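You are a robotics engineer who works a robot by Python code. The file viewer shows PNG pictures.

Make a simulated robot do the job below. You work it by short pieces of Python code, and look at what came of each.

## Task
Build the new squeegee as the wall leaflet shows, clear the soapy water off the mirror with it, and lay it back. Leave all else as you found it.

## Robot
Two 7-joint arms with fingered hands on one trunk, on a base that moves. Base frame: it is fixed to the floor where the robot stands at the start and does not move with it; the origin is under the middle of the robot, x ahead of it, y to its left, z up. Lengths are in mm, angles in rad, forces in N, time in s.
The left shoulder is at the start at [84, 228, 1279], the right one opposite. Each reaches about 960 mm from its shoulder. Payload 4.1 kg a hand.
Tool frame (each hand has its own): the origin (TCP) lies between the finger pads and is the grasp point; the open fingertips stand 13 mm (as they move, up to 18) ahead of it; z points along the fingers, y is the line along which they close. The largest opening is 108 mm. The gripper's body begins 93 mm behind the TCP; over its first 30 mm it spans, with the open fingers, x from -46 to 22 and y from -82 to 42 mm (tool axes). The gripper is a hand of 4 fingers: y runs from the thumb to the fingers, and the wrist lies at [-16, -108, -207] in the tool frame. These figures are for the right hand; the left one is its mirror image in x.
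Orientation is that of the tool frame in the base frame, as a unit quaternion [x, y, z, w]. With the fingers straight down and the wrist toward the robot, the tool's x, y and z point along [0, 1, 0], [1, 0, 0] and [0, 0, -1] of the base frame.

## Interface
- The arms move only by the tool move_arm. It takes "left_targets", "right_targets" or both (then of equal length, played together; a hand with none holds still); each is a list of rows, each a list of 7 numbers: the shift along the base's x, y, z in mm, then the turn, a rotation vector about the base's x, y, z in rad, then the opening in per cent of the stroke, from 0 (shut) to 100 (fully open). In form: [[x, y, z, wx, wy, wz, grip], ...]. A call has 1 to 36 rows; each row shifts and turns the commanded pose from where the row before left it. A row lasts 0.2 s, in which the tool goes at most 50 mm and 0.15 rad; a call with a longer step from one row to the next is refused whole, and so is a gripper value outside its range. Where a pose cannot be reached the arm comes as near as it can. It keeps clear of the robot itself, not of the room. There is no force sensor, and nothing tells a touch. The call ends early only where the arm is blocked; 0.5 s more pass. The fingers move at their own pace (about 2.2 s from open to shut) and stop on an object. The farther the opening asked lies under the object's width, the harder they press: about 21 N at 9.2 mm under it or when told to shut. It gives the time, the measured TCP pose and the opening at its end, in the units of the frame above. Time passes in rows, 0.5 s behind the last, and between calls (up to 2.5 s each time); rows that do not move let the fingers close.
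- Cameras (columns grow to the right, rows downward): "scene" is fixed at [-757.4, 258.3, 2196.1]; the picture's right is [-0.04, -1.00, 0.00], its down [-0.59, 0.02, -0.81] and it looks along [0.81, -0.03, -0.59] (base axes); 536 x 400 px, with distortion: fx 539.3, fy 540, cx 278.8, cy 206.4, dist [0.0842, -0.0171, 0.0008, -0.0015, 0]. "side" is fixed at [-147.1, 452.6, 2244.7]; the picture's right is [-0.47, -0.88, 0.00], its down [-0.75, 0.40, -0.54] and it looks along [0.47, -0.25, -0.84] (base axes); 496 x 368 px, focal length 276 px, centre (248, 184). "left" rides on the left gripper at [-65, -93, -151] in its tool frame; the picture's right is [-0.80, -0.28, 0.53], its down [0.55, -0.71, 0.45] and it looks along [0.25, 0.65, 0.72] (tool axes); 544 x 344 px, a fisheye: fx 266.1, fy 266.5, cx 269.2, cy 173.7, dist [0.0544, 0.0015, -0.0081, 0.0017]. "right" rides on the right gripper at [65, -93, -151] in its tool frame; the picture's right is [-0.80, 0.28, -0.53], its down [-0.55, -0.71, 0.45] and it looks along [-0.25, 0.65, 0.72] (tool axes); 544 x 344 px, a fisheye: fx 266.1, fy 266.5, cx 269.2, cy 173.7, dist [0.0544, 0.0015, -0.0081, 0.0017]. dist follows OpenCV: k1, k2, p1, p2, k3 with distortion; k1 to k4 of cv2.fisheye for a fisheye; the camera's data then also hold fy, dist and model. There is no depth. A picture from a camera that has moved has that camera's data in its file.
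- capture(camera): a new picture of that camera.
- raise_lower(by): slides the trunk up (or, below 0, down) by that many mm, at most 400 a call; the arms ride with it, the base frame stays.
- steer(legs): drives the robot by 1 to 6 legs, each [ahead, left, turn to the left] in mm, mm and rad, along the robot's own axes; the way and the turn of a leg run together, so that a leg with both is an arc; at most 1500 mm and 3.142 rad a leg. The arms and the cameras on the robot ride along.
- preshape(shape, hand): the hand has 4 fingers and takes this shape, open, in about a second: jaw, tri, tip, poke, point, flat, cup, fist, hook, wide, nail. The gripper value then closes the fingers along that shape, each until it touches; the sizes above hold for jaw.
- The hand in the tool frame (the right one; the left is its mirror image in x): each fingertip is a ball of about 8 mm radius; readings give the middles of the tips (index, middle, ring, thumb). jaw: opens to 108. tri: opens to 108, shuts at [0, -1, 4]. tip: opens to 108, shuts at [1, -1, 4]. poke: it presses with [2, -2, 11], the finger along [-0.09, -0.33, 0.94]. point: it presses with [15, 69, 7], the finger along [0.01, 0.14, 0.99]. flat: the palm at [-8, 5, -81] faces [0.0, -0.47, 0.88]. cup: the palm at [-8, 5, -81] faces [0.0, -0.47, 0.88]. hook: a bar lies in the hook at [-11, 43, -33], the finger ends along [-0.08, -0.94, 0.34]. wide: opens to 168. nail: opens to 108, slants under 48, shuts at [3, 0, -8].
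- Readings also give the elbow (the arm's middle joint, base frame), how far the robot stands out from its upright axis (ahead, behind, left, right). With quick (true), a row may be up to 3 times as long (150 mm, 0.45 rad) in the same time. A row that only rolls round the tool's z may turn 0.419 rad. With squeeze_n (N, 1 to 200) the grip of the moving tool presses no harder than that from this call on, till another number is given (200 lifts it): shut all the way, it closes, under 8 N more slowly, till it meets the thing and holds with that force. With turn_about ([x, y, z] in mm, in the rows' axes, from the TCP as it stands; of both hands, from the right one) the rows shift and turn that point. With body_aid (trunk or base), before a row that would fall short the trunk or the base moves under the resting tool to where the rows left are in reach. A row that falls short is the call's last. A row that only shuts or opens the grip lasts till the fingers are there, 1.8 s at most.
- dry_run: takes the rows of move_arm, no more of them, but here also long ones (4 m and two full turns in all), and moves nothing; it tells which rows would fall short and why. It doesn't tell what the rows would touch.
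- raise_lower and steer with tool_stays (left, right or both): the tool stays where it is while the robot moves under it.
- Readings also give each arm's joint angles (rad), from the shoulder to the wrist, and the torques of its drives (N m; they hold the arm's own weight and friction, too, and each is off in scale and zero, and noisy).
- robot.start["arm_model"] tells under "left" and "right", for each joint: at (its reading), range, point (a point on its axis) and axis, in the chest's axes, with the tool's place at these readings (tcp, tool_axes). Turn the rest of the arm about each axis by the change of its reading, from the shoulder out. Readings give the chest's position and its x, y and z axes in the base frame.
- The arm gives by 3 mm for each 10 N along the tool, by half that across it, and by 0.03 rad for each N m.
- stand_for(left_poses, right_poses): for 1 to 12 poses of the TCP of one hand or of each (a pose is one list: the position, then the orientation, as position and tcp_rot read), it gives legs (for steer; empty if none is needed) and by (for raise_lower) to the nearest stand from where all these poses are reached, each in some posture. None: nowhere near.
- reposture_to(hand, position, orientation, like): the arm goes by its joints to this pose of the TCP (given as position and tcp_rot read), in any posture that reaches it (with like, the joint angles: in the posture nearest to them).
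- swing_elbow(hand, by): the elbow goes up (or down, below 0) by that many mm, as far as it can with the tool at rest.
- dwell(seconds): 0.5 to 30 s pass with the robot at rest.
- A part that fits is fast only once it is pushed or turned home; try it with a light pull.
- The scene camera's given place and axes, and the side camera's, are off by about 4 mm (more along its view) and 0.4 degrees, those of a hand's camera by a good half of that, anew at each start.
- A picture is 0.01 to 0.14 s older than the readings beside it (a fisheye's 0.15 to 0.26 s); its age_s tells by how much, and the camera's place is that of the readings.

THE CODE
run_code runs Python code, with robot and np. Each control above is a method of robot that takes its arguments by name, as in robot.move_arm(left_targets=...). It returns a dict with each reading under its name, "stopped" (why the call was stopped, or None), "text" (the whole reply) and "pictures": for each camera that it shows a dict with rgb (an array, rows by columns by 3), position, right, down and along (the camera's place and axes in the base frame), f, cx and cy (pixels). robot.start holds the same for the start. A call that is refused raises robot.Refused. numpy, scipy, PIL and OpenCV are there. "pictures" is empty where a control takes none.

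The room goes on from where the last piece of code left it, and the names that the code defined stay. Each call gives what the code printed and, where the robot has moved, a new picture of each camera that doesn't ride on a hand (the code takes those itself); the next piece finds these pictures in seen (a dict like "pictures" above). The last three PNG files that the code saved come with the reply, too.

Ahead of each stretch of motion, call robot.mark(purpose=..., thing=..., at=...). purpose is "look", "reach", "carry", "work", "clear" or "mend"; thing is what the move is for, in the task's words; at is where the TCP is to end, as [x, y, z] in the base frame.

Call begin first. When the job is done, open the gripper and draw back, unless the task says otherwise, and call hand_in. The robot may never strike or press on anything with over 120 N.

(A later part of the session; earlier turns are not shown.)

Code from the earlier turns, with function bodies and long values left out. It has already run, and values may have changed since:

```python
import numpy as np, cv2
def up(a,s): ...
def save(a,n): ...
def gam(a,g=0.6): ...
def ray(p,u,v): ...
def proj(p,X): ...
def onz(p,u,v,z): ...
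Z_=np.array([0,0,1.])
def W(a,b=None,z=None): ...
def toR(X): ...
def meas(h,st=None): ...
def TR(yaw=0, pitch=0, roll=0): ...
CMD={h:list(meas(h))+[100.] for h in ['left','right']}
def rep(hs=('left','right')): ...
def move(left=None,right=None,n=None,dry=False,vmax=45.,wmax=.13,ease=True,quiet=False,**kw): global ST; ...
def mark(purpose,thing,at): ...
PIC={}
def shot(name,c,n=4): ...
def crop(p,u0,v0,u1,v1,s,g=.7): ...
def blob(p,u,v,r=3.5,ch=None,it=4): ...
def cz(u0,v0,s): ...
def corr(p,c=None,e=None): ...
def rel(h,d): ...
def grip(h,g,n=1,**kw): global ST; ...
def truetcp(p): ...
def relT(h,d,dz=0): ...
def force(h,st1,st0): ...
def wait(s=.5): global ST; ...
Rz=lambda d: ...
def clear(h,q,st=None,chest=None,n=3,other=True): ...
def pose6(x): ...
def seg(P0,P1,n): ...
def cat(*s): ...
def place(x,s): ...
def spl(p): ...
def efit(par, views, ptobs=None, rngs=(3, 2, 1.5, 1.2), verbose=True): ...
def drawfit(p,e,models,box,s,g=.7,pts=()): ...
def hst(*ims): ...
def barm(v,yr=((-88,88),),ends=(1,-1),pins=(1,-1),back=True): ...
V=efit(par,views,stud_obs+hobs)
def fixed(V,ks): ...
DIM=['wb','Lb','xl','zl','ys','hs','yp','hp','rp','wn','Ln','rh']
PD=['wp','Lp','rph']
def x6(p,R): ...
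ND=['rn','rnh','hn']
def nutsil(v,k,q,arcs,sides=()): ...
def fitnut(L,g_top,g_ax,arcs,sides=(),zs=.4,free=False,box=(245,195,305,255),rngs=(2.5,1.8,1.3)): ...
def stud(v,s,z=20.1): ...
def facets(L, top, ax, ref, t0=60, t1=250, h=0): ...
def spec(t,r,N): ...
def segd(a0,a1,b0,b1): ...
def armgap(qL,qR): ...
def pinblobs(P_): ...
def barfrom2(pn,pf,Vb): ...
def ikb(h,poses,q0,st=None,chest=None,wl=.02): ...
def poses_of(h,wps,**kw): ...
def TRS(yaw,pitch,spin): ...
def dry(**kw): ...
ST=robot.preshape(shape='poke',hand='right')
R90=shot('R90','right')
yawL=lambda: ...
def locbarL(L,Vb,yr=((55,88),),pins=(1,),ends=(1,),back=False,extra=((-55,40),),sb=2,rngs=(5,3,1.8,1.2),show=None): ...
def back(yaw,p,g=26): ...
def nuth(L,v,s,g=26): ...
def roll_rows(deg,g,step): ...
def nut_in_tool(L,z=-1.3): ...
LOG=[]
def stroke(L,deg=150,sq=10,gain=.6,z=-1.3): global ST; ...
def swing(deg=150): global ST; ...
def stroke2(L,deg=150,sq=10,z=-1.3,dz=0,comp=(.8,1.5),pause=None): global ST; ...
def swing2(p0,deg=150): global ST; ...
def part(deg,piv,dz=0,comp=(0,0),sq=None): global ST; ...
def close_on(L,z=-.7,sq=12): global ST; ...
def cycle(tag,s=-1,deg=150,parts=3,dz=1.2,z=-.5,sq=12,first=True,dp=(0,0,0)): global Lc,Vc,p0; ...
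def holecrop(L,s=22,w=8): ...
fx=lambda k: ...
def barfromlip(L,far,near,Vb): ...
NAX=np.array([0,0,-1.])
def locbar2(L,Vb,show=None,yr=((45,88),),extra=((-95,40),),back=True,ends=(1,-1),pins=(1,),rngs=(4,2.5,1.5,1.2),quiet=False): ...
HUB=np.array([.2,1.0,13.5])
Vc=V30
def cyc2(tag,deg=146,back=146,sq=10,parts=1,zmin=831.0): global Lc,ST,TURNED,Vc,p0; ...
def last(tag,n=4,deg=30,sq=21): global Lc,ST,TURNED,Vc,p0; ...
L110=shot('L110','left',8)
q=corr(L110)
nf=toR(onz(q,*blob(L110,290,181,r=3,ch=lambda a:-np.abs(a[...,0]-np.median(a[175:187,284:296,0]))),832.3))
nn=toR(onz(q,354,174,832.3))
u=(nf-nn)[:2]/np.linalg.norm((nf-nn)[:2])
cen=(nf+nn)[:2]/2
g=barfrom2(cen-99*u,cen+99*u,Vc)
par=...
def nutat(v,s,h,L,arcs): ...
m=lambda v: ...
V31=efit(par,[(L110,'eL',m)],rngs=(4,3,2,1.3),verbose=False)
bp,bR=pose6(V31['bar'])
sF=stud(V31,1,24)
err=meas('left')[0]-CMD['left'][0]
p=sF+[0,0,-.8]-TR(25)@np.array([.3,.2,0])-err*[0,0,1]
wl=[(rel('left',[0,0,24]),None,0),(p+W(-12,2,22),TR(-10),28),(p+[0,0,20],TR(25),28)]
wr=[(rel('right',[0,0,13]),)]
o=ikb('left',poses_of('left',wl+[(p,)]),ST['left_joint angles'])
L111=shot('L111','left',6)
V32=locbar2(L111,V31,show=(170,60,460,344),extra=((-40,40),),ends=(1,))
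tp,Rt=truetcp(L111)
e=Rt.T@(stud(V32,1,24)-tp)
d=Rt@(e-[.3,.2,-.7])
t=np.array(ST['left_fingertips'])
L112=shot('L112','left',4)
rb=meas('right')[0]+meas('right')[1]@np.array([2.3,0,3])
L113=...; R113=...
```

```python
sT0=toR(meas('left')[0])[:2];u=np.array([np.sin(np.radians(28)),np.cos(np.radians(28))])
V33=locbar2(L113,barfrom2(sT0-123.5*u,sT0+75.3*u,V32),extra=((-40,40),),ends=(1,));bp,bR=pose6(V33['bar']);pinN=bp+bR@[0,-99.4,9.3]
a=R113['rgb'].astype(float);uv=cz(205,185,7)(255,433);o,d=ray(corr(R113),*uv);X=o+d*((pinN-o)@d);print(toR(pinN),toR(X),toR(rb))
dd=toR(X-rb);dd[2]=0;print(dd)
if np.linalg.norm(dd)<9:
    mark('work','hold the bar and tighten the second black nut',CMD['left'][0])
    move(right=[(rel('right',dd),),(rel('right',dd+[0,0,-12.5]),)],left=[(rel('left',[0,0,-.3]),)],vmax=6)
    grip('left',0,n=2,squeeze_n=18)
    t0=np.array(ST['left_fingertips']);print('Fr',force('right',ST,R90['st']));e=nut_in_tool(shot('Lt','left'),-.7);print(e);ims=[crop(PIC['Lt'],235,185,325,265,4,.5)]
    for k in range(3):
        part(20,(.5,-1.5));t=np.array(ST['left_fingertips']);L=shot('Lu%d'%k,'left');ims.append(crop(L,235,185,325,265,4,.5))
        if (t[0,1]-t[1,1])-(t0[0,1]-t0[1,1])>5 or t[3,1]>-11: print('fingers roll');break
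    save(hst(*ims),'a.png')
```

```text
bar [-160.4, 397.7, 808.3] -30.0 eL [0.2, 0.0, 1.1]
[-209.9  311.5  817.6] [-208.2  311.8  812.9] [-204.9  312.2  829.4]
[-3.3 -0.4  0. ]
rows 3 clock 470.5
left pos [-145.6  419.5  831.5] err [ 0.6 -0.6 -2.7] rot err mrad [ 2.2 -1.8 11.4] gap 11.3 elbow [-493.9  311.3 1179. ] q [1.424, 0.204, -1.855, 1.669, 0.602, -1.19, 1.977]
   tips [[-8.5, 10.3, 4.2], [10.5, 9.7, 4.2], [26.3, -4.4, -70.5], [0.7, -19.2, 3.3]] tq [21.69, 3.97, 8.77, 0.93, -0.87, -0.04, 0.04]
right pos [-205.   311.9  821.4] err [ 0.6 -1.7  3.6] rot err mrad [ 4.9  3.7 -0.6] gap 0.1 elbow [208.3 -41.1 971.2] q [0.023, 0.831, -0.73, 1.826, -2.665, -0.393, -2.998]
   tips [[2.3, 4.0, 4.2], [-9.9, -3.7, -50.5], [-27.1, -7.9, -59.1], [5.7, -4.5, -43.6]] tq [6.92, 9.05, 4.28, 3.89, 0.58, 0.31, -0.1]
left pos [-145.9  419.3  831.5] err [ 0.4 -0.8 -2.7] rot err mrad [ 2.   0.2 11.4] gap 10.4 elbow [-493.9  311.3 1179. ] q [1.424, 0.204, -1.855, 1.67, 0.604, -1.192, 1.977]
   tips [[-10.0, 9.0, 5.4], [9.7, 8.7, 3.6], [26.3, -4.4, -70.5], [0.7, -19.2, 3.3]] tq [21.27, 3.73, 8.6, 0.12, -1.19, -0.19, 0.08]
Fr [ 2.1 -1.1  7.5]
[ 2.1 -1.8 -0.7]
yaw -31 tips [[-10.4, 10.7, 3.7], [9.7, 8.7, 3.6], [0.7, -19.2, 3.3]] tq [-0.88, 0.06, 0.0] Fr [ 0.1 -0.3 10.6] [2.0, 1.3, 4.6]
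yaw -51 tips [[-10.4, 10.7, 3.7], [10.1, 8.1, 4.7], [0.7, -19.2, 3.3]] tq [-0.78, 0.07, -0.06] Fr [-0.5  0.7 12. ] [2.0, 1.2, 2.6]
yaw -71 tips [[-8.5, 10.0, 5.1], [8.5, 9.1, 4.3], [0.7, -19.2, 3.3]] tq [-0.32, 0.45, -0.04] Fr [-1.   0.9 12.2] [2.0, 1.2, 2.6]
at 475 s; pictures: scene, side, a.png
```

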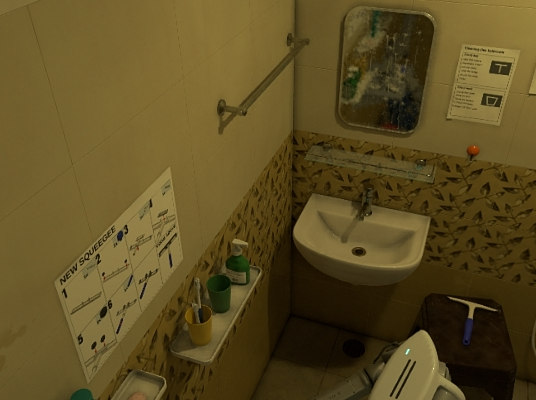

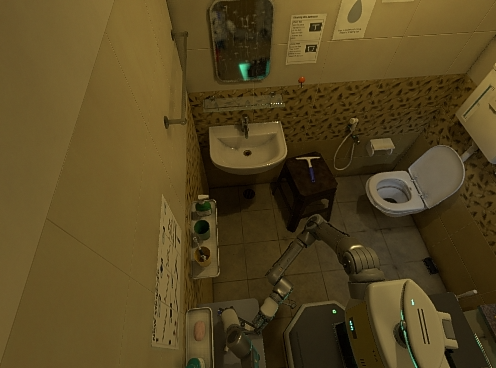

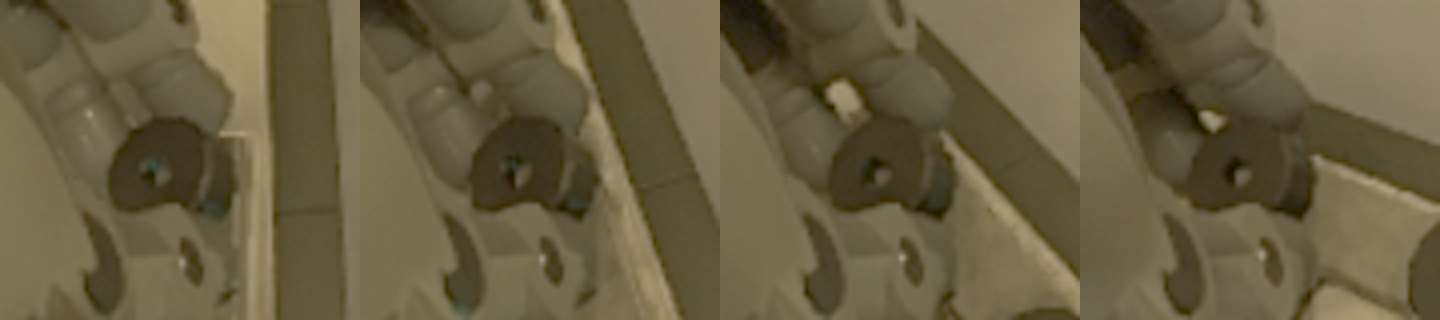

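```python
Lq=shot('Lq','left',32)
ims=[]
for k in('Lt','Lu0','Lu1','Lu2','Lq','L97','L980','L981','L99'):
    L=PIC[k];L.pop('e',None);tp,Rt=truetcp(L)
    nh,v,im=fitnut(L,np.array([1.5,-1.5,-.7]) if k[1] in 'tuq' else np.array([*nut_in_tool(L,-1.2)[:2],-1.2]),np.array([0,0,-1.]),[('t','rn',-15,215),('b','rn',15,80)],(1,))
    t,r=facets(L,tp+Rt@nh[0],Rt@nh[1],Rt[:,0],-20,215);t2,r2=facets(L,tp+Rt@nh[0],Rt@nh[1],Rt[:,0],10,85,h=10.47)
    print(k,spec(t,r,14),spec(t[t>t[0]+1.8],r[t>t[0]+1.8],14))
    uv=proj(corr(L),tp+Rt@nh[0]).round().astype(int);a=L['rgb'][uv[1]-20:uv[1]+20,uv[0]-18:uv[0]+26].astype(float);m=np.median(a[10:30,5:15]);ims.append(up(np.clip((a/m-.45)*170,0,255).astype(np.uint8),7))
save(np.vstack([hst(*ims[:5]),hst(*ims[5:],ims[0]*0)]),'a.png')
```

```text
top [0.68, -1.47, -0.73] axis [0.048, 0.039, -0.998] hub [-0.02, -2.05, 13.94] [10.38, 2.87, 10.47]
Lt (0.18, -1.7) (0.153, -0.9)
top [0.48, -1.32, -0.84] axis [0.027, 0.079, -0.997] hub [0.09, -2.47, 13.81] [10.38, 2.87, 10.47]
Lu0 (0.218, 4.8) (0.123, 5.7)
top [0.62, -1.27, -0.78] axis [0.072, 0.03, -0.997] hub [-0.44, -1.7, 13.88] [10.38, 2.87, 10.47]
Lu1 (0.071, 10.6) (0.121, 7.1)
top [0.2, -1.92, -0.61] axis [-0.067, -0.007, -0.998] hub [1.19, -1.82, 14.05] [10.38, 2.87, 10.47]
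Lu2 (0.077, 9.6) (0.141, -12.2)
top [0.8, -2.39, -0.66] axis [0.033, -0.085, -0.996] hub [0.32, -1.15, 13.98] [10.38, 2.87, 10.47]
Lq (0.081, 6.7) (0.117, 7.0)
top [0.89, 1.22, -1.14] axis [0.052, 0.013, -0.999] hub [0.13, 1.03, 13.54] [10.38, 2.87, 10.47]
L97 (0.13, -3.5) (0.105, -3.4)
top [-1.26, 2.08, -1.25] axis [0.037, 0.074, -0.997] hub [-1.8, 1.0, 13.4] [10.38, 2.87, 10.47]
L980 (0.016, -6.9) (0.049, -11.2)
top [-2.74, 2.72, -1.18] axis [0.04, 0.041, -0.998] hub [-3.33, 2.13, 13.49] [10.38, 2.87, 10.47]
L981 (0.091, 1.7) (0.07, -3.9)
top [-2.98, 2.7, -1.14] axis [0.001, 0.095, -0.995] hub [-2.99, 1.31, 13.5] [10.38, 2.87, 10.47]
L99 (0.224, 1.2) (0.22, 3.3)
at 475 s; pictures: a.png
```

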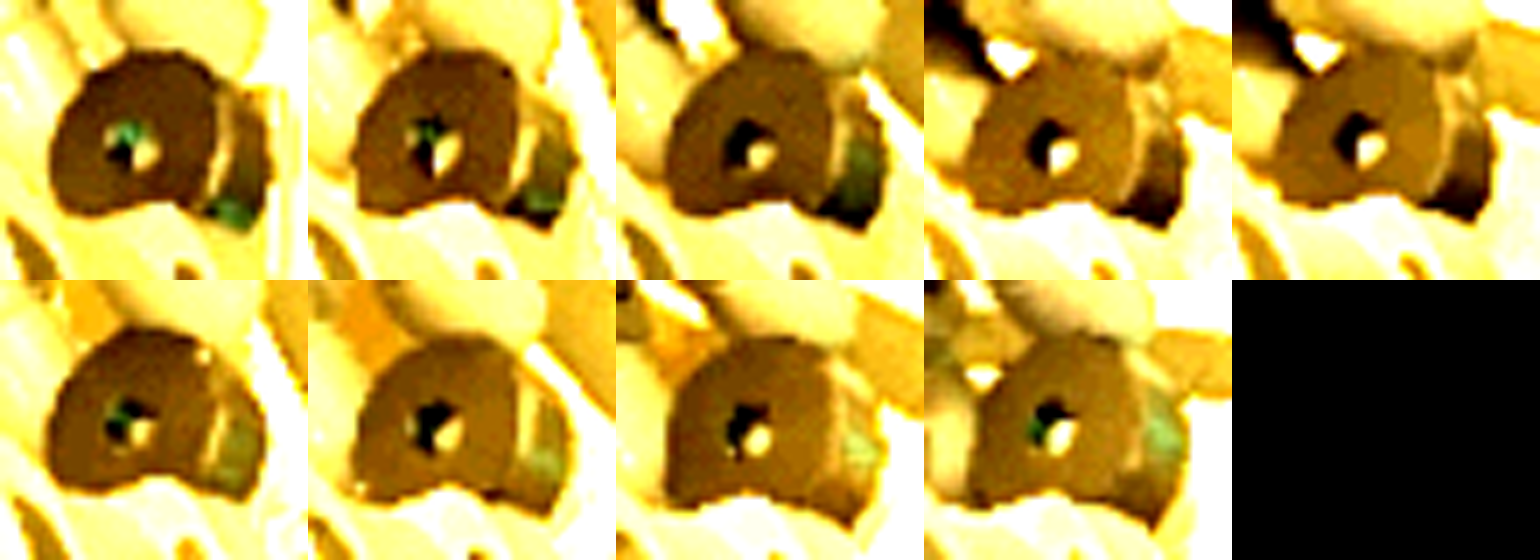

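```python
grip('left',27)
move(left=[(rel('left',[0,0,1.5]),Rz(12)@CMD['left'][1]),(rel('left',[-.6,-1,1]),TR(5))],wmax=.148,quiet=True)
wait(.5);Lc=shot('Lv','left',8);V34=locbar2(Lc,V33,extra=((-40,40),),ends=(1,),show=(170,60,460,344));tp,Rt=truetcp(Lc)
e=Rt.T@(stud(V34,1,24)-tp);print(e,nut_in_tool(Lc,e[2]));rep(['left'])
```

```text
left pos [-145.7  418.3  831.2] err [-0.3 -0.4 -3. ] rot err mrad [-0.8 -1.8 11. ] gap 31.5 elbow [-517.7  323.5 1245.1] q [1.569, 0.307, -2.091, 1.571, 0.565, -0.232, 1.255]
   tips [[-8.6, 21.8, 4.1], [9.0, 22.7, 4.8], [27.1, -7.9, -59.3], [1.0, -23.5, 2.7]] tq [23.23, 5.72, 7.92, -1.9, -0.33, 0.41, 0.09]
bar [-161.2, 397.2, 808.3] -30.3 eL [0.1, 0.0, 0.9]
[3.1 0.6 0.8] [4.7 1.1 0.8]
left pos [-146.7  416.4  830.5] err [-0.6 -1.3 -4.7] rot err mrad [-1.4  5.8  8.6] gap 30.6 elbow [-472.   306.2 1165.3] q [1.398, 0.134, -1.798, 1.62, 0.695, -1.395, 2.133]
   tips [[-8.6, 21.8, 4.1], [8.9, 22.6, 3.8], [27.1, -7.9, -59.3], [0.7, -22.6, 3.2]] tq [21.34, 3.16, 8.3, 0.28, -1.2, -0.26, 0.06]
at 480 s; pictures: scene, side, a.png
```

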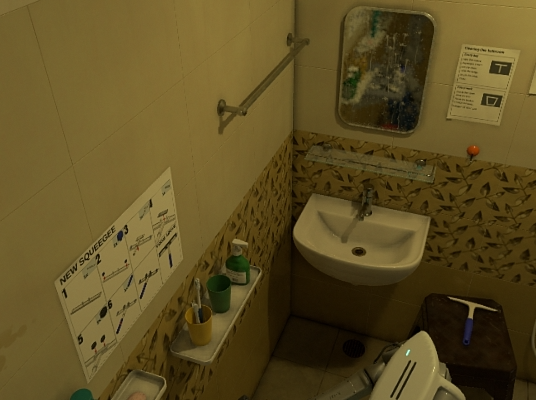

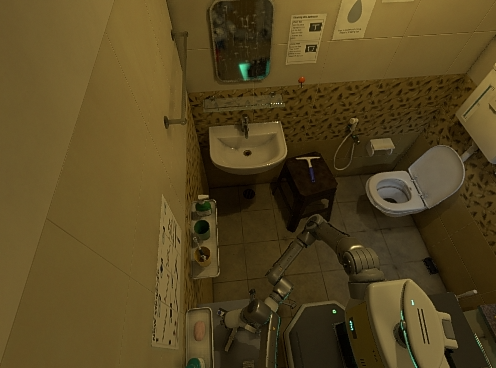

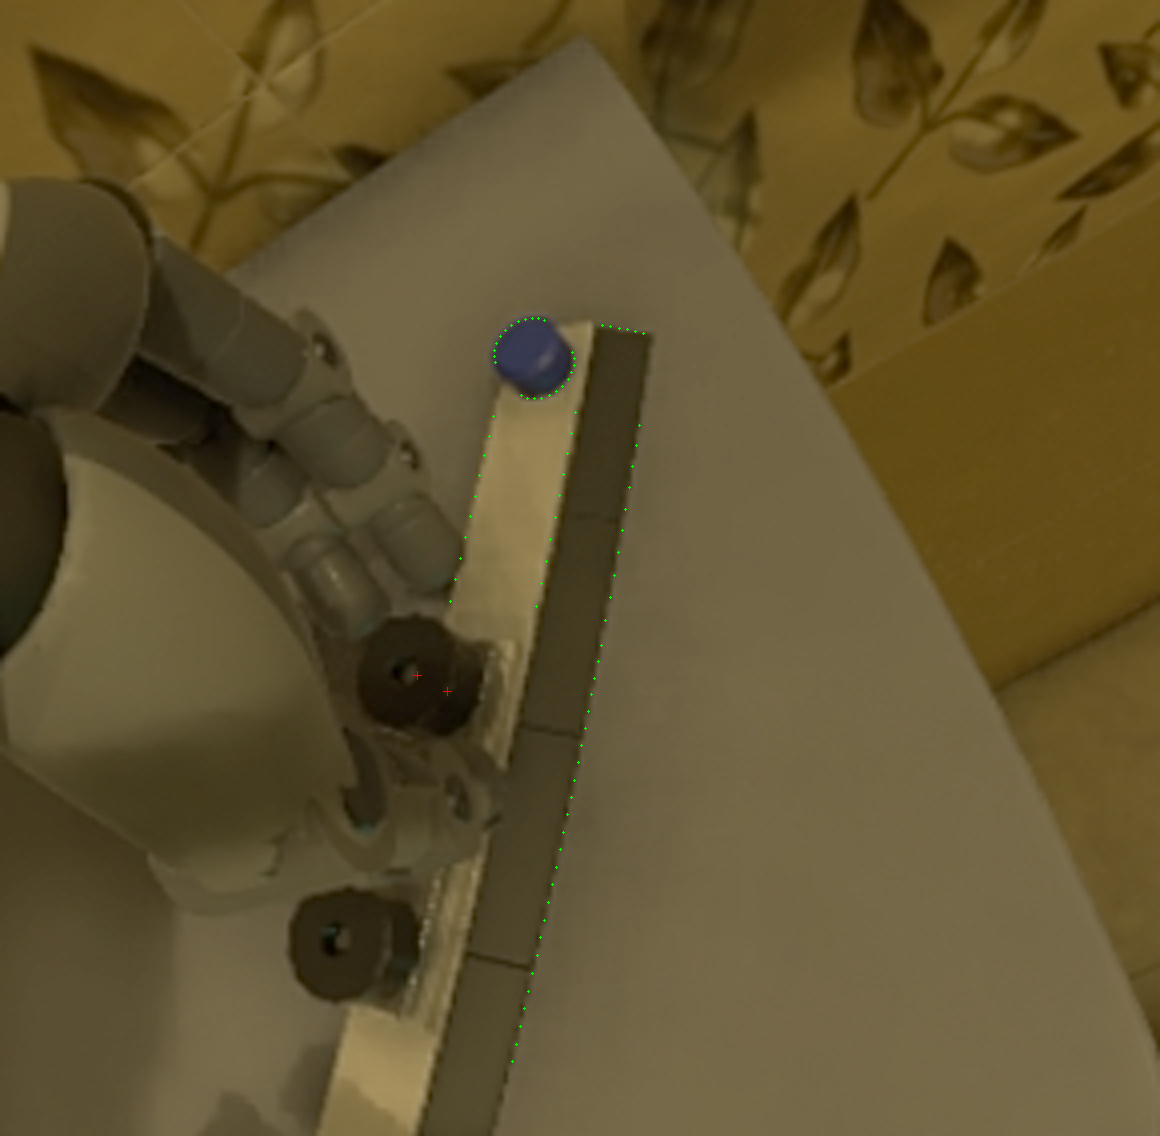

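```python
import inspect
print(ST['text'])
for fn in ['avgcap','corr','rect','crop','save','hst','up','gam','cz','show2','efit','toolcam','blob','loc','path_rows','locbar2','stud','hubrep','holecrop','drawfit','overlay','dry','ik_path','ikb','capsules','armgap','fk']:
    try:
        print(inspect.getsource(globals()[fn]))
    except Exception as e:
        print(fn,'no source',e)
print(list(PIC.keys())[-12:])
L=shot('L200','left',6)
save('a.png',up(L['rgb'],2)) if False else None
```

```text
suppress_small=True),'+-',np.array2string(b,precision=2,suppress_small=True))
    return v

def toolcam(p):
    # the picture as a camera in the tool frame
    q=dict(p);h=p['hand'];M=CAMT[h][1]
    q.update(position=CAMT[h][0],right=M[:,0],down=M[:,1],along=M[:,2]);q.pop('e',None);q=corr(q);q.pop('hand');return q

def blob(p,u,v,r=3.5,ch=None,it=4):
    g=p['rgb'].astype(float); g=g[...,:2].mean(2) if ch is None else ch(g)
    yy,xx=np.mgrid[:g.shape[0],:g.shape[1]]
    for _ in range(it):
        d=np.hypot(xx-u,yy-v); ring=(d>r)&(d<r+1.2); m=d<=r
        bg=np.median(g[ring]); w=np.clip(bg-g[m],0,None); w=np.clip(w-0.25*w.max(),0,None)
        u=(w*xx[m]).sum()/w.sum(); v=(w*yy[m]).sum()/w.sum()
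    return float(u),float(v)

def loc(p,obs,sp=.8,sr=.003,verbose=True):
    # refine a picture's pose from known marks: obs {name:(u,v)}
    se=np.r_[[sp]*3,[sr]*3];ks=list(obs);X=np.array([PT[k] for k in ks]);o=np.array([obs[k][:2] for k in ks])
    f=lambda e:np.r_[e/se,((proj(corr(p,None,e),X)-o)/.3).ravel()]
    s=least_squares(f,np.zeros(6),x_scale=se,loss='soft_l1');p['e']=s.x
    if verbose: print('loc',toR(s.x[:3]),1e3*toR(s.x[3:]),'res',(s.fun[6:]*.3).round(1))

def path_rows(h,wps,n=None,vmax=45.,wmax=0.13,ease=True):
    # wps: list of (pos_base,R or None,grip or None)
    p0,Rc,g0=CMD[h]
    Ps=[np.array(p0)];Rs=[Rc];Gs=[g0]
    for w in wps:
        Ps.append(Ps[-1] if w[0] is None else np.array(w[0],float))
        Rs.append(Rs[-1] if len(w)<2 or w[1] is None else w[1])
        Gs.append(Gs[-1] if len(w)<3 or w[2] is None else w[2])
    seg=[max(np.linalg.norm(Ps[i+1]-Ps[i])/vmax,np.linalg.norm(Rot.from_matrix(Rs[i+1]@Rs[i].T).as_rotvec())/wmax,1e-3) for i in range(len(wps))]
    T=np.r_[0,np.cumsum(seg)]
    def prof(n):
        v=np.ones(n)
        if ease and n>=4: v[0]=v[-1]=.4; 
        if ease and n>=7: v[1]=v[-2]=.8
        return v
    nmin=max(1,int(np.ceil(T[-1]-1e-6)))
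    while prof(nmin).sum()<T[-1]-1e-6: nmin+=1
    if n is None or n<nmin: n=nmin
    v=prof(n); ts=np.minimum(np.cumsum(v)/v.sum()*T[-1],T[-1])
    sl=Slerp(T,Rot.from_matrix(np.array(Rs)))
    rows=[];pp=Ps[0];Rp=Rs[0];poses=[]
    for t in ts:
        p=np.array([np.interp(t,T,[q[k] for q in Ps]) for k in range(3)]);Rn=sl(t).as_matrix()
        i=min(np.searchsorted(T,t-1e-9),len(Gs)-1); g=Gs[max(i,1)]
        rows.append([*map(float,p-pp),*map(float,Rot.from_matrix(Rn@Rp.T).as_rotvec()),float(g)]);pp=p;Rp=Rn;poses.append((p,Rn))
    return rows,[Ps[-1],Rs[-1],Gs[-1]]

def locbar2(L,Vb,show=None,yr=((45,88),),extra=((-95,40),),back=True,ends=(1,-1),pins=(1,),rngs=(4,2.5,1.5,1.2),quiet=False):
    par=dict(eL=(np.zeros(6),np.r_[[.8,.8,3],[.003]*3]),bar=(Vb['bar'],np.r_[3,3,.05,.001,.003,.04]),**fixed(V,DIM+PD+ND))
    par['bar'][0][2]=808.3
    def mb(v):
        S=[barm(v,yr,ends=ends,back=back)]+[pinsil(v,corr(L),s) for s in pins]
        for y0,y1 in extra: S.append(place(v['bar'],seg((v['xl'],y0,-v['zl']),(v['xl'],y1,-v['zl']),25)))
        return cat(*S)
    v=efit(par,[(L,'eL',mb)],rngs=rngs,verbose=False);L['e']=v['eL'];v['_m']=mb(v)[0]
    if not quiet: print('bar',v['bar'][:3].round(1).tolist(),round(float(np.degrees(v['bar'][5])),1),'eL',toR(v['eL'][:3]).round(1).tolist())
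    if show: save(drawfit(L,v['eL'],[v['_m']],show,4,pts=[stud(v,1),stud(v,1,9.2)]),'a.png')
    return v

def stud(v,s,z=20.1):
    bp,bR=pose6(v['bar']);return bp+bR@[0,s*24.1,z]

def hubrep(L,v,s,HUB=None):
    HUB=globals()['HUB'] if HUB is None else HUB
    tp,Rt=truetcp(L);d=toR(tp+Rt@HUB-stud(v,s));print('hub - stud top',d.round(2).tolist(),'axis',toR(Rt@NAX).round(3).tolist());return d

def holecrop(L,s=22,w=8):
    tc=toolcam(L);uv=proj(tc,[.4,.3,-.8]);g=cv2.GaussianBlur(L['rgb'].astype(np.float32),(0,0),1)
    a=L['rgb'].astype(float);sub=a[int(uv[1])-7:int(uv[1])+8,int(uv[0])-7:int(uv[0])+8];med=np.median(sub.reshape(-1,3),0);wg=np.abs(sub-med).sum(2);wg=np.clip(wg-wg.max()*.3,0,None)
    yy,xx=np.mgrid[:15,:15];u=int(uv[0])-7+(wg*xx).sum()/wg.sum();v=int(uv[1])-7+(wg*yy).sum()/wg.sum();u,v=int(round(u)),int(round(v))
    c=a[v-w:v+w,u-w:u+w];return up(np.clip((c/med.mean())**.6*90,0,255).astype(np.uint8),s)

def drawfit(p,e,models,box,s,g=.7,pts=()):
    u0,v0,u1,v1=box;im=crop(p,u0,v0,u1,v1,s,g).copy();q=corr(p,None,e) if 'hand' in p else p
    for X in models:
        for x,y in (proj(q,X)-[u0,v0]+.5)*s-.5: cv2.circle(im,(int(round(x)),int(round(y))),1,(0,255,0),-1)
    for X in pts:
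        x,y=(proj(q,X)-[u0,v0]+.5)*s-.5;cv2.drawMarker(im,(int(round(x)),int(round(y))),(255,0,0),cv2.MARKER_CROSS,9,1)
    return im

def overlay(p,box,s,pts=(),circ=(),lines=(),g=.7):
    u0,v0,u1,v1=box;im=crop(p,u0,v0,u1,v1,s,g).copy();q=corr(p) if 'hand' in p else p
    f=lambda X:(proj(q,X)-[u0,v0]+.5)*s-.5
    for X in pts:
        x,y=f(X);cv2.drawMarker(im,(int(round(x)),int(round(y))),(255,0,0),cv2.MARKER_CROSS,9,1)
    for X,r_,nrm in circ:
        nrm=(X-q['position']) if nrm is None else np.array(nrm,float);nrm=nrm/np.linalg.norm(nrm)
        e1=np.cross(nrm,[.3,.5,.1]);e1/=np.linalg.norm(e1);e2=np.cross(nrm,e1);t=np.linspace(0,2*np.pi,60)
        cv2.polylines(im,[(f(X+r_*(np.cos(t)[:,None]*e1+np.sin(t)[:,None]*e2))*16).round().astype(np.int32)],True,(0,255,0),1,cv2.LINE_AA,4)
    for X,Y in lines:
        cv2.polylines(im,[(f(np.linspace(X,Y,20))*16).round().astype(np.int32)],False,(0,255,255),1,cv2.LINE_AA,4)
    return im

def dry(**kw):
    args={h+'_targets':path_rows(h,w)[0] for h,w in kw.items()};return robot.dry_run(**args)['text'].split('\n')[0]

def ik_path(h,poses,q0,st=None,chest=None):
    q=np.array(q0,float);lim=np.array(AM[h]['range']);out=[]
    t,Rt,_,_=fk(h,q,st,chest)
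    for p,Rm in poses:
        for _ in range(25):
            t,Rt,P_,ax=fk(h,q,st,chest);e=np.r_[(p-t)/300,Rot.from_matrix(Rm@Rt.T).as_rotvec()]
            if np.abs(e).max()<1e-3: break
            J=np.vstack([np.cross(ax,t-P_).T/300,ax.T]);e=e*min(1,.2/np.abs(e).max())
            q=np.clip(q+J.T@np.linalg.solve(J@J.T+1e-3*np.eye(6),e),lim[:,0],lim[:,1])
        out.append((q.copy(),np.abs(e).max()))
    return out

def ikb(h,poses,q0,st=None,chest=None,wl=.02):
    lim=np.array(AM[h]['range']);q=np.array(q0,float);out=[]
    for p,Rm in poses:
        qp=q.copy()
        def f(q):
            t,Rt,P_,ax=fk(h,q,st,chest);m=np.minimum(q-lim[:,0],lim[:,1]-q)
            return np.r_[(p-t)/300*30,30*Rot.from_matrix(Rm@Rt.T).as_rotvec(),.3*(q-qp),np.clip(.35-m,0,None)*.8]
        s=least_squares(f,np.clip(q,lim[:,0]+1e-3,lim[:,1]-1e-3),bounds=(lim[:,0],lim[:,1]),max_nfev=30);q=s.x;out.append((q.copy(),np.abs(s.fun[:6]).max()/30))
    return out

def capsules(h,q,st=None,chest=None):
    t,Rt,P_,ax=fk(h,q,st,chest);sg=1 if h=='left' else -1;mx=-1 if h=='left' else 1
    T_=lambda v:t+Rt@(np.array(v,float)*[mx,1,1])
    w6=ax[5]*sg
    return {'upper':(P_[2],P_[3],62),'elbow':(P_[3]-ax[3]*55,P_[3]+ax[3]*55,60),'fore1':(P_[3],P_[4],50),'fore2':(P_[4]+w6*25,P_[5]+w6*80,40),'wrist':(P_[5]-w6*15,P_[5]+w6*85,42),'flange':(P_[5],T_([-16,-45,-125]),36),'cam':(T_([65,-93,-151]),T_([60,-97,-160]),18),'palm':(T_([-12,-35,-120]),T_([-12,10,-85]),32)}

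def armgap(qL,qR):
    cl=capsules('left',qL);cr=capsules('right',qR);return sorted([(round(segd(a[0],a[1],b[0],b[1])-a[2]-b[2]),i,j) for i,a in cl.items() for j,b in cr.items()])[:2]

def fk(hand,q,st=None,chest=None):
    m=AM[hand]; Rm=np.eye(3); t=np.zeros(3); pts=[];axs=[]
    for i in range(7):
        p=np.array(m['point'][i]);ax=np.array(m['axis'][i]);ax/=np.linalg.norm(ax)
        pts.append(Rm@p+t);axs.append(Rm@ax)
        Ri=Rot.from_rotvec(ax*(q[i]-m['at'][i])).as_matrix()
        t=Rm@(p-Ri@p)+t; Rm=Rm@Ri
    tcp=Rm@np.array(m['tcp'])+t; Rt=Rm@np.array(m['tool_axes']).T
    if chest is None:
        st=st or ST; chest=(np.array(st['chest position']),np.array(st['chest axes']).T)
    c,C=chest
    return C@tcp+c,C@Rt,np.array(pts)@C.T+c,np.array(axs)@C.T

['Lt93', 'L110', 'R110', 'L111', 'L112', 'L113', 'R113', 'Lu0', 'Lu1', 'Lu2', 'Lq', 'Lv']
at 480 s; pictures: none, as the robot has not moved
```

```python
print(ST['text'])
L=PIC['L200']
save(up(gam(L['rgb'],.7),2),'a.png')
S=shot('S200','side',4);save(up(S['rgb'],2),'b.png')
save(crop(L,225,160,335,260,8,.5),'c.png')
```

```text
clock: 479.7
left_position: [23.1, 440.9, 830.5]
left_tcp_rot: [0.147, 0.989, 0.0, -0.003]
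left_finger_gap: 30.6
left_shape: tri
left_fingertips: [[-8.6, 21.8, 4.1], [8.9, 22.6, 3.8], [27.1, -7.9, -59.3], [0.7, -22.6, 3.2]]
left_joint angles: [1.398, 0.134, -1.798, 1.62, 0.695, -1.395, 2.133]
left_joint torques: [21.34, 3.16, 8.3, 0.28, -1.2, -0.26, 0.06]
left_elbow: [-319.7, 463.0, 1165.3]
right_position: [-70.8, 367.6, 824.0]
right_tcp_rot: [-0.172, 0.855, 0.479, -0.096]
right_finger_gap: 0.1
right_shape: poke
right_fingertips: [[2.0, 1.2, 2.6], [-9.9, -3.7, -50.5], [-27.1, -7.9, -59.1], [5.7, -4.5, -43.6]]
right_joint angles: [0.024, 0.827, -0.73, 1.824, -2.665, -0.394, -2.997]
right_joint torques: [3.14, 10.5, 2.06, 2.07, 0.06, 1.43, -0.16]
right_elbow: [176.1, -115.9, 968.6]
trunk travel left (down, up): [-750.0, 190.0]
robot x, y, heading: [-335.3, -22.4, 1.194]
stands out: [628.0, 289.0, 310.0, 594.0]
chest position: [-329.9, -23.8, 1243.9]
chest axes: [[0.3678, 0.9299, -0.0024], [-0.9299, 0.3678, 0.0015], [0.0023, 0.0017, 1.0]]
at 480 s; pictures: a.png, b.png, c.png
```

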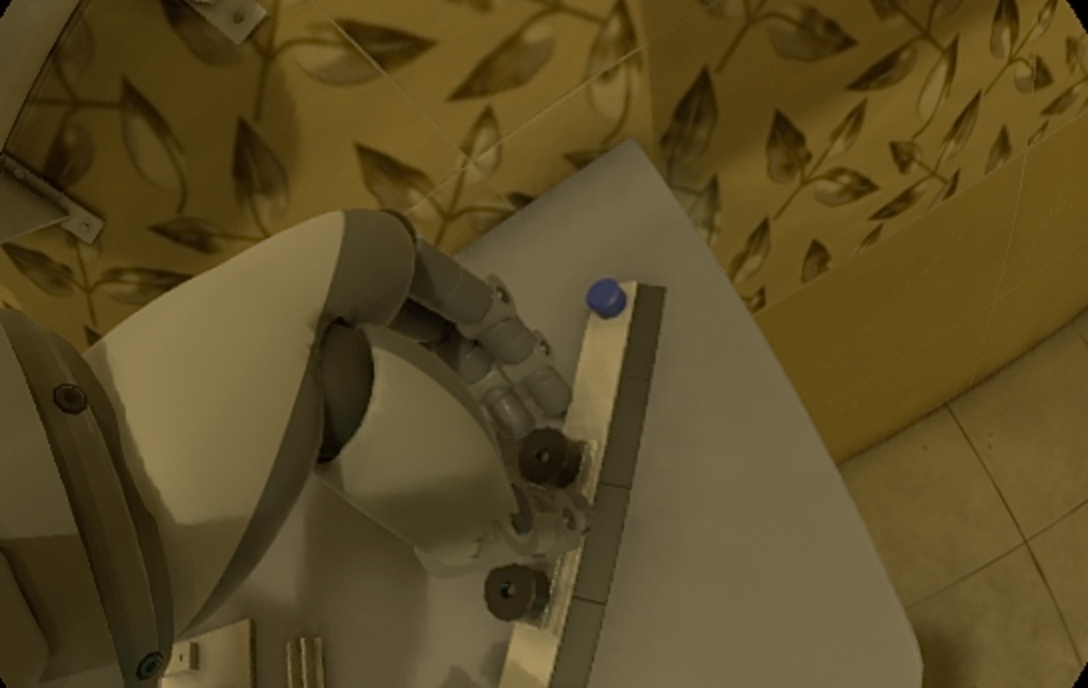

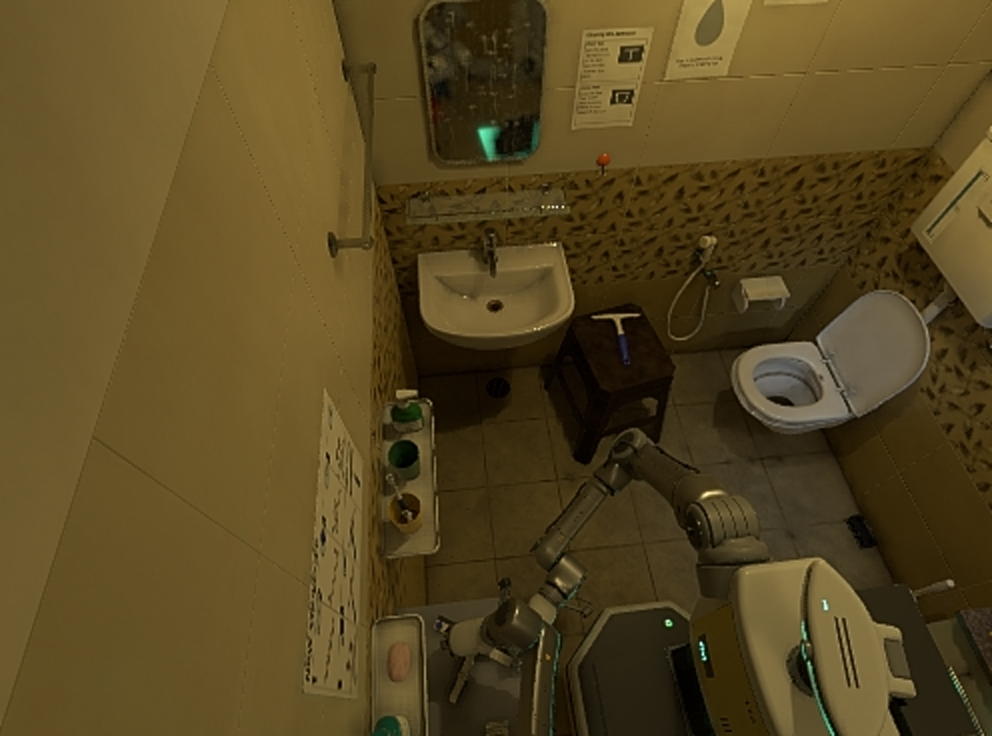

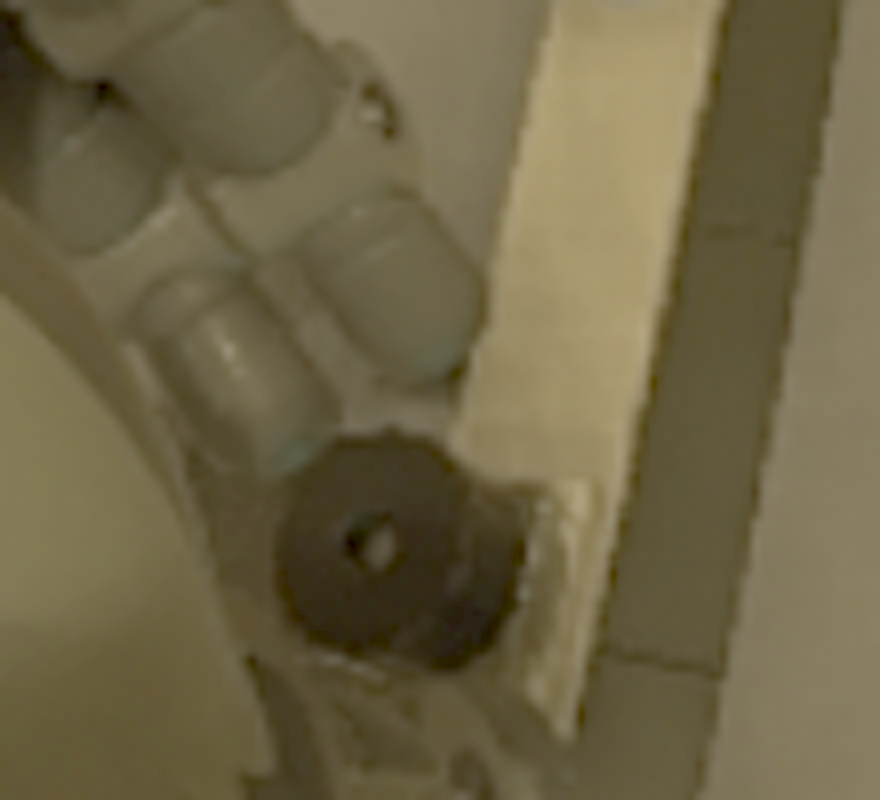

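```python
L=PIC['L200']
print(nut_in_tool(L,z=.8), nut_in_tool(L,z=0.))
print(HUB,NAX)
tp,Rt=truetcp(L);print(toR(tp),toR(stud(V34,1,24)),Rt.T@(stud(V34,1,24)-tp))
print([ (l['clock'],l['left_joint torques'][4:],l['left_fingertips'][0],l['left_fingertips'][3]) for l in LOG[-8:]])
print({k:V[k] for k in ND})
```

```text
[4.6 1.2 0.8] [4.2 0.7 0. ]
[ 0.2  1.  13.5] [ 0.  0. -1.]
[-145.7  417.5  832.2] [-148.8  417.9  832.3] [ 3.   0.6 -0.1]
[(360.6, [0.02, 0.89, 0.14], [-9.0, 15.0, 4.3], [-0.1, -14.5, 2.3]), (456.2, [-1.17, -0.49, 0.11], [-9.6, 6.9, 4.1], [-2.6, 0.4, 0.8]), (457.5, [-1.1, -0.28, 0.18], [-9.6, 6.9, 4.1], [-2.6, 0.4, 0.8]), (458.8, [-1.04, 0.03, 0.12], [-9.6, 6.9, 4.1], [-2.6, 0.4, 0.8]), (460.1, [-0.54, 0.26, 0.08], [-9.6, 6.9, 4.1], [-2.6, 0.4, 0.8]), (472.7, [-0.88, 0.06, 0.0], [-10.4, 10.7, 3.7], [0.7, -19.2, 3.3]), (473.8, [-0.78, 0.07, -0.06], [-10.4, 10.7, 3.7], [0.7, -19.2, 3.3]), (474.9, [-0.32, 0.45, -0.04], [-8.5, 10.0, 5.1], [0.7, -19.2, 3.3])]
{'rn': np.float64(10.382664062032637), 'rnh': np.float64(2.8667616616093214), 'hn': np.float64(10.472236042957277)}
at 480 s; pictures: none, as the robot has not moved
```

```python
mark('work','tighten the second black nut',relT('left',(3.2,0,0),-.5))
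move(left=[(relT('left',(3.2,0,0),-.5),None,24)],n=2)
grip('left',0,1,squeeze_n=21)
wait(.5)
L=shot('Lw0','left',8)
print(ST['left_fingertips'],ST['left_joint torques'],force('right',ST,R90['st']))
print(nut_in_tool(L,z=0))
save(crop(L,225,160,335,260,8,.5),'c.png')
```

```text
rows 2 clock 480.5
left pos [-148.7  417.1  830.7] err [ 0.6 -0.3 -4. ] rot err mrad [-0.9  3.9  8.6] gap 25.0 elbow [-475.3  304.9 1164.3] q [1.395, 0.143, -1.799, 1.63, 0.689, -1.398, 2.136]
   tips [[-9.5, 19.4, 5.5], [8.6, 19.9, 3.4], [27.1, -7.9, -59.3], [1.6, -20.6, 2.5]] tq [20.71, 3.55, 8.29, 0.12, -1.14, -0.31, 0.06]
left pos [-148.7  417.4  830.7] err [ 0.5 -0.  -4. ] rot err mrad [-1.4  5.8  8.6] gap 11.5 elbow [-475.3  304.9 1164.3] q [1.395, 0.143, -1.799, 1.63, 0.689, -1.398, 2.136]
   tips [[-10.7, 12.6, 4.9], [8.8, 10.7, 3.8], [26.3, -7.5, -60.7], [-0.1, -17.3, 2.5]] tq [20.47, 2.63, 8.24, 0.74, -1.15, -0.22, 0.09]
[[-10.7, 12.6, 4.9], [10.1, 10.9, 4.4], [26.8, -7.2, -65.8], [-0.1, -17.3, 2.5]] [20.77, 3.04, 8.48, 0.68, -1.05, -0.24, 0.02] [ 0.9  0.3 12. ]
[1.  0.7 0. ]
at 482 s; pictures: scene, side, c.png
```

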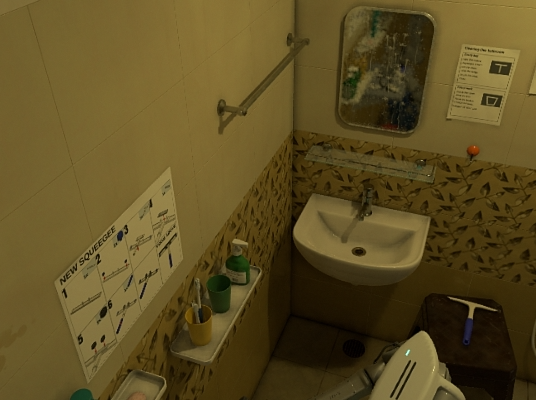

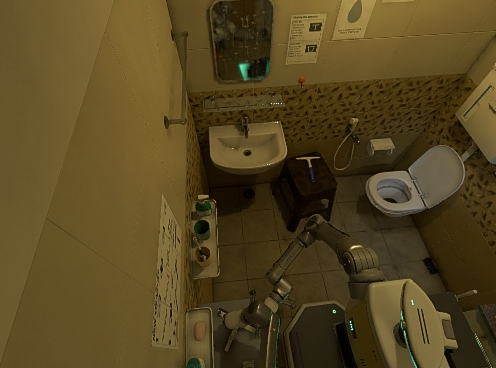

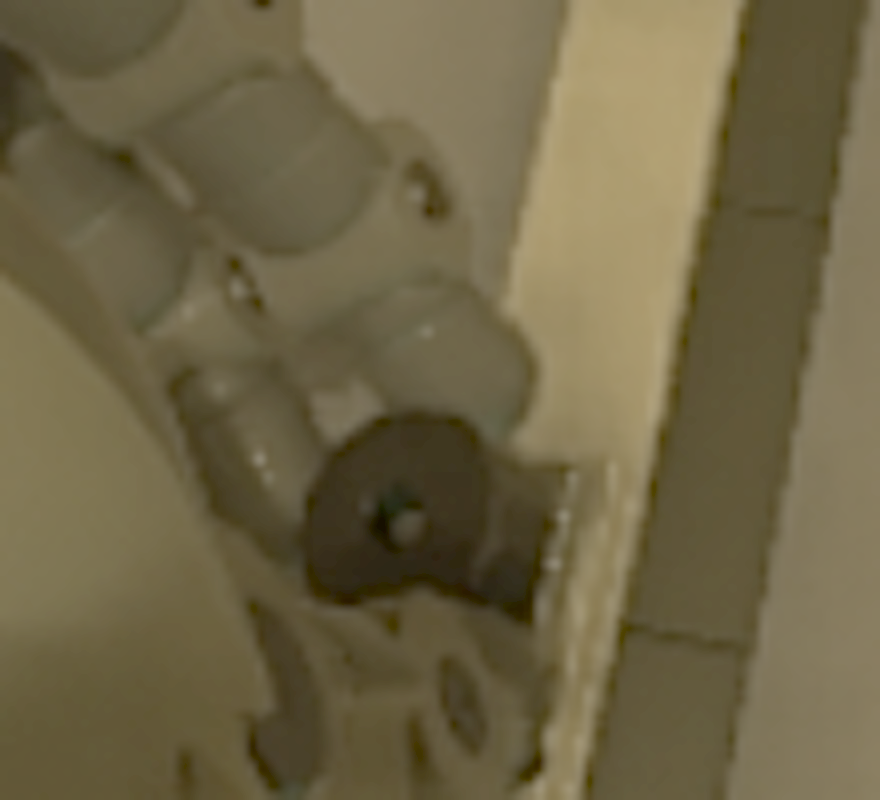

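```python
def ph(L,z=0.):
    tp,Rt=truetcp(L);nt=nut_in_tool(L,z);top=tp+Rt@nt
    out=[]
    for t0,t1 in ((60,250),(100,230),(130,270)):
        t,r=facets(L,top,Z_,Rt[:,0],t0,t1)
        out.append(spec(t,r,14)+(len(t),))
    print('nut',nt.round(1),out)
ph(PIC['Lw0'])
for i in (1,2):
    part(13,(1.0,.7))
    wait(.5);L=shot('Lw%d'%i,'left',8);ph(L);print(ST['left_joint torques'][4:])
save(hst(*[crop(PIC['Lw%d'%i],250,195,310,255,8,.45) for i in range(3)]),'c.png')
```

```text
nut [1.  0.7 0. ] [(0.128, 2.2, 84), (0.162, 1.7, 65), (0.115, 3.9, 66)]
yaw -8 tips [[-10.4, 14.3, 5.6], [10.3, 8.0, 3.5], [0.6, -15.3, 3.2]] tq [-1.26, 0.0, 0.12] Fr [ 0.8  1.9 12.4] [2.2, 0.2, 2.6]
nut [-0.6  1.   0. ] [(0.062, -12.5, 67), (0.051, -12.0, 60), (0.12, -10.2, 57)]
[-1.26, -0.16, 0.09]
yaw -21 tips [[-10.9, 13.6, 5.1], [10.0, 5.7, 2.0], [-0.1, -15.2, 3.0]] tq [-1.18, -0.08, 0.01] Fr [ 1.2  1.4 11.3] [1.7, 1.3, 3.6]
nut [-3.3  2.   0. ] [(0.121, -2.8, 72), (0.089, -3.5, 46), (0.042, -0.5, 51)]
[-1.26, -0.13, -0.02]
at 485 s; pictures: scene, side, c.png
```

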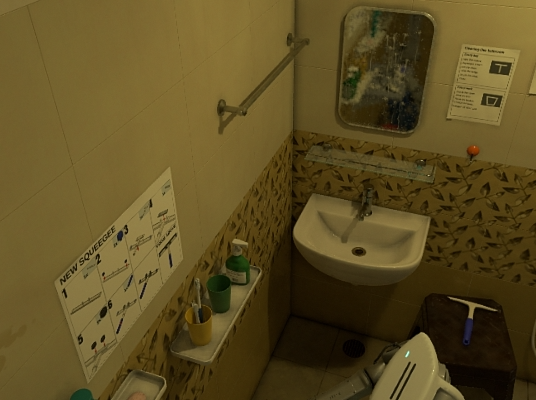

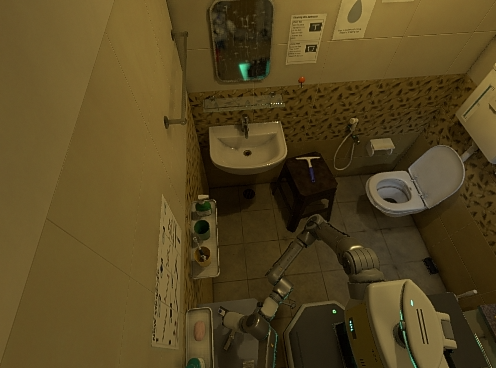

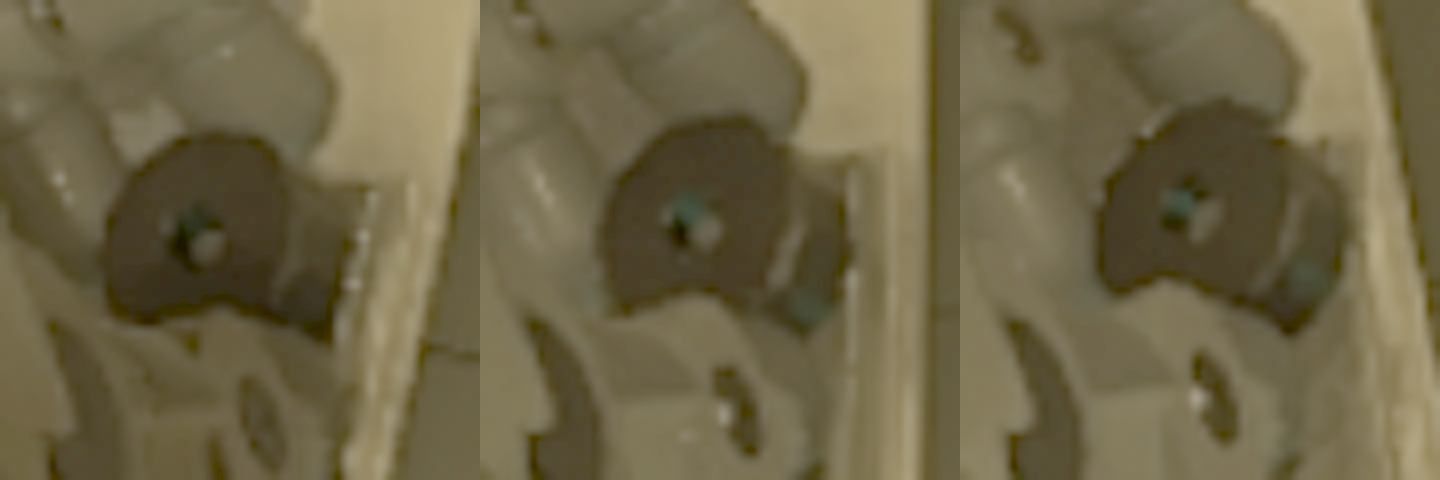

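```python
for i in (3,4):
    part(13,(-2.5,1.5))
    wait(.5);L=shot('Lw%d'%i,'left',8);ph(L);print(ST['left_joint torques'][4:])
save(hst(*[crop(PIC['Lw%d'%i],250,190,310,250,8,.45) for i in range(2,5)]),'c.png')
save(up(gam(L['rgb'],.7),2),'a.png')
```

```text
yaw -34 tips [[-13.7, 14.0, 5.1], [9.6, 4.7, 2.4], [-0.6, -12.3, 2.3]] tq [-0.7, 0.29, 0.01] Fr [ 0.2  0.1 12.3] [1.7, 1.3, 3.6]
nut [-0.5  0.8  0. ] [(0.482, 6.8, 74), (0.431, 5.8, 54), (0.424, 5.7, 53)]
[-0.51, 0.18, 0.01]
yaw -47 tips [[-8.2, 15.9, 5.3], [10.5, -0.4, -1.6], [-1.0, -12.1, 1.8]] tq [-0.68, 0.18, -0.01] Fr [ 1.5 -0.9 12.5] [1.7, 1.3, 3.6]
nut [-1.1  1.5  0. ] [(0.507, 8.3, 69), (0.443, 9.0, 46), (0.254, 12.5, 50)]
[-0.66, 0.06, -0.02]
at 488 s; pictures: scene, side, c.png, a.png
```

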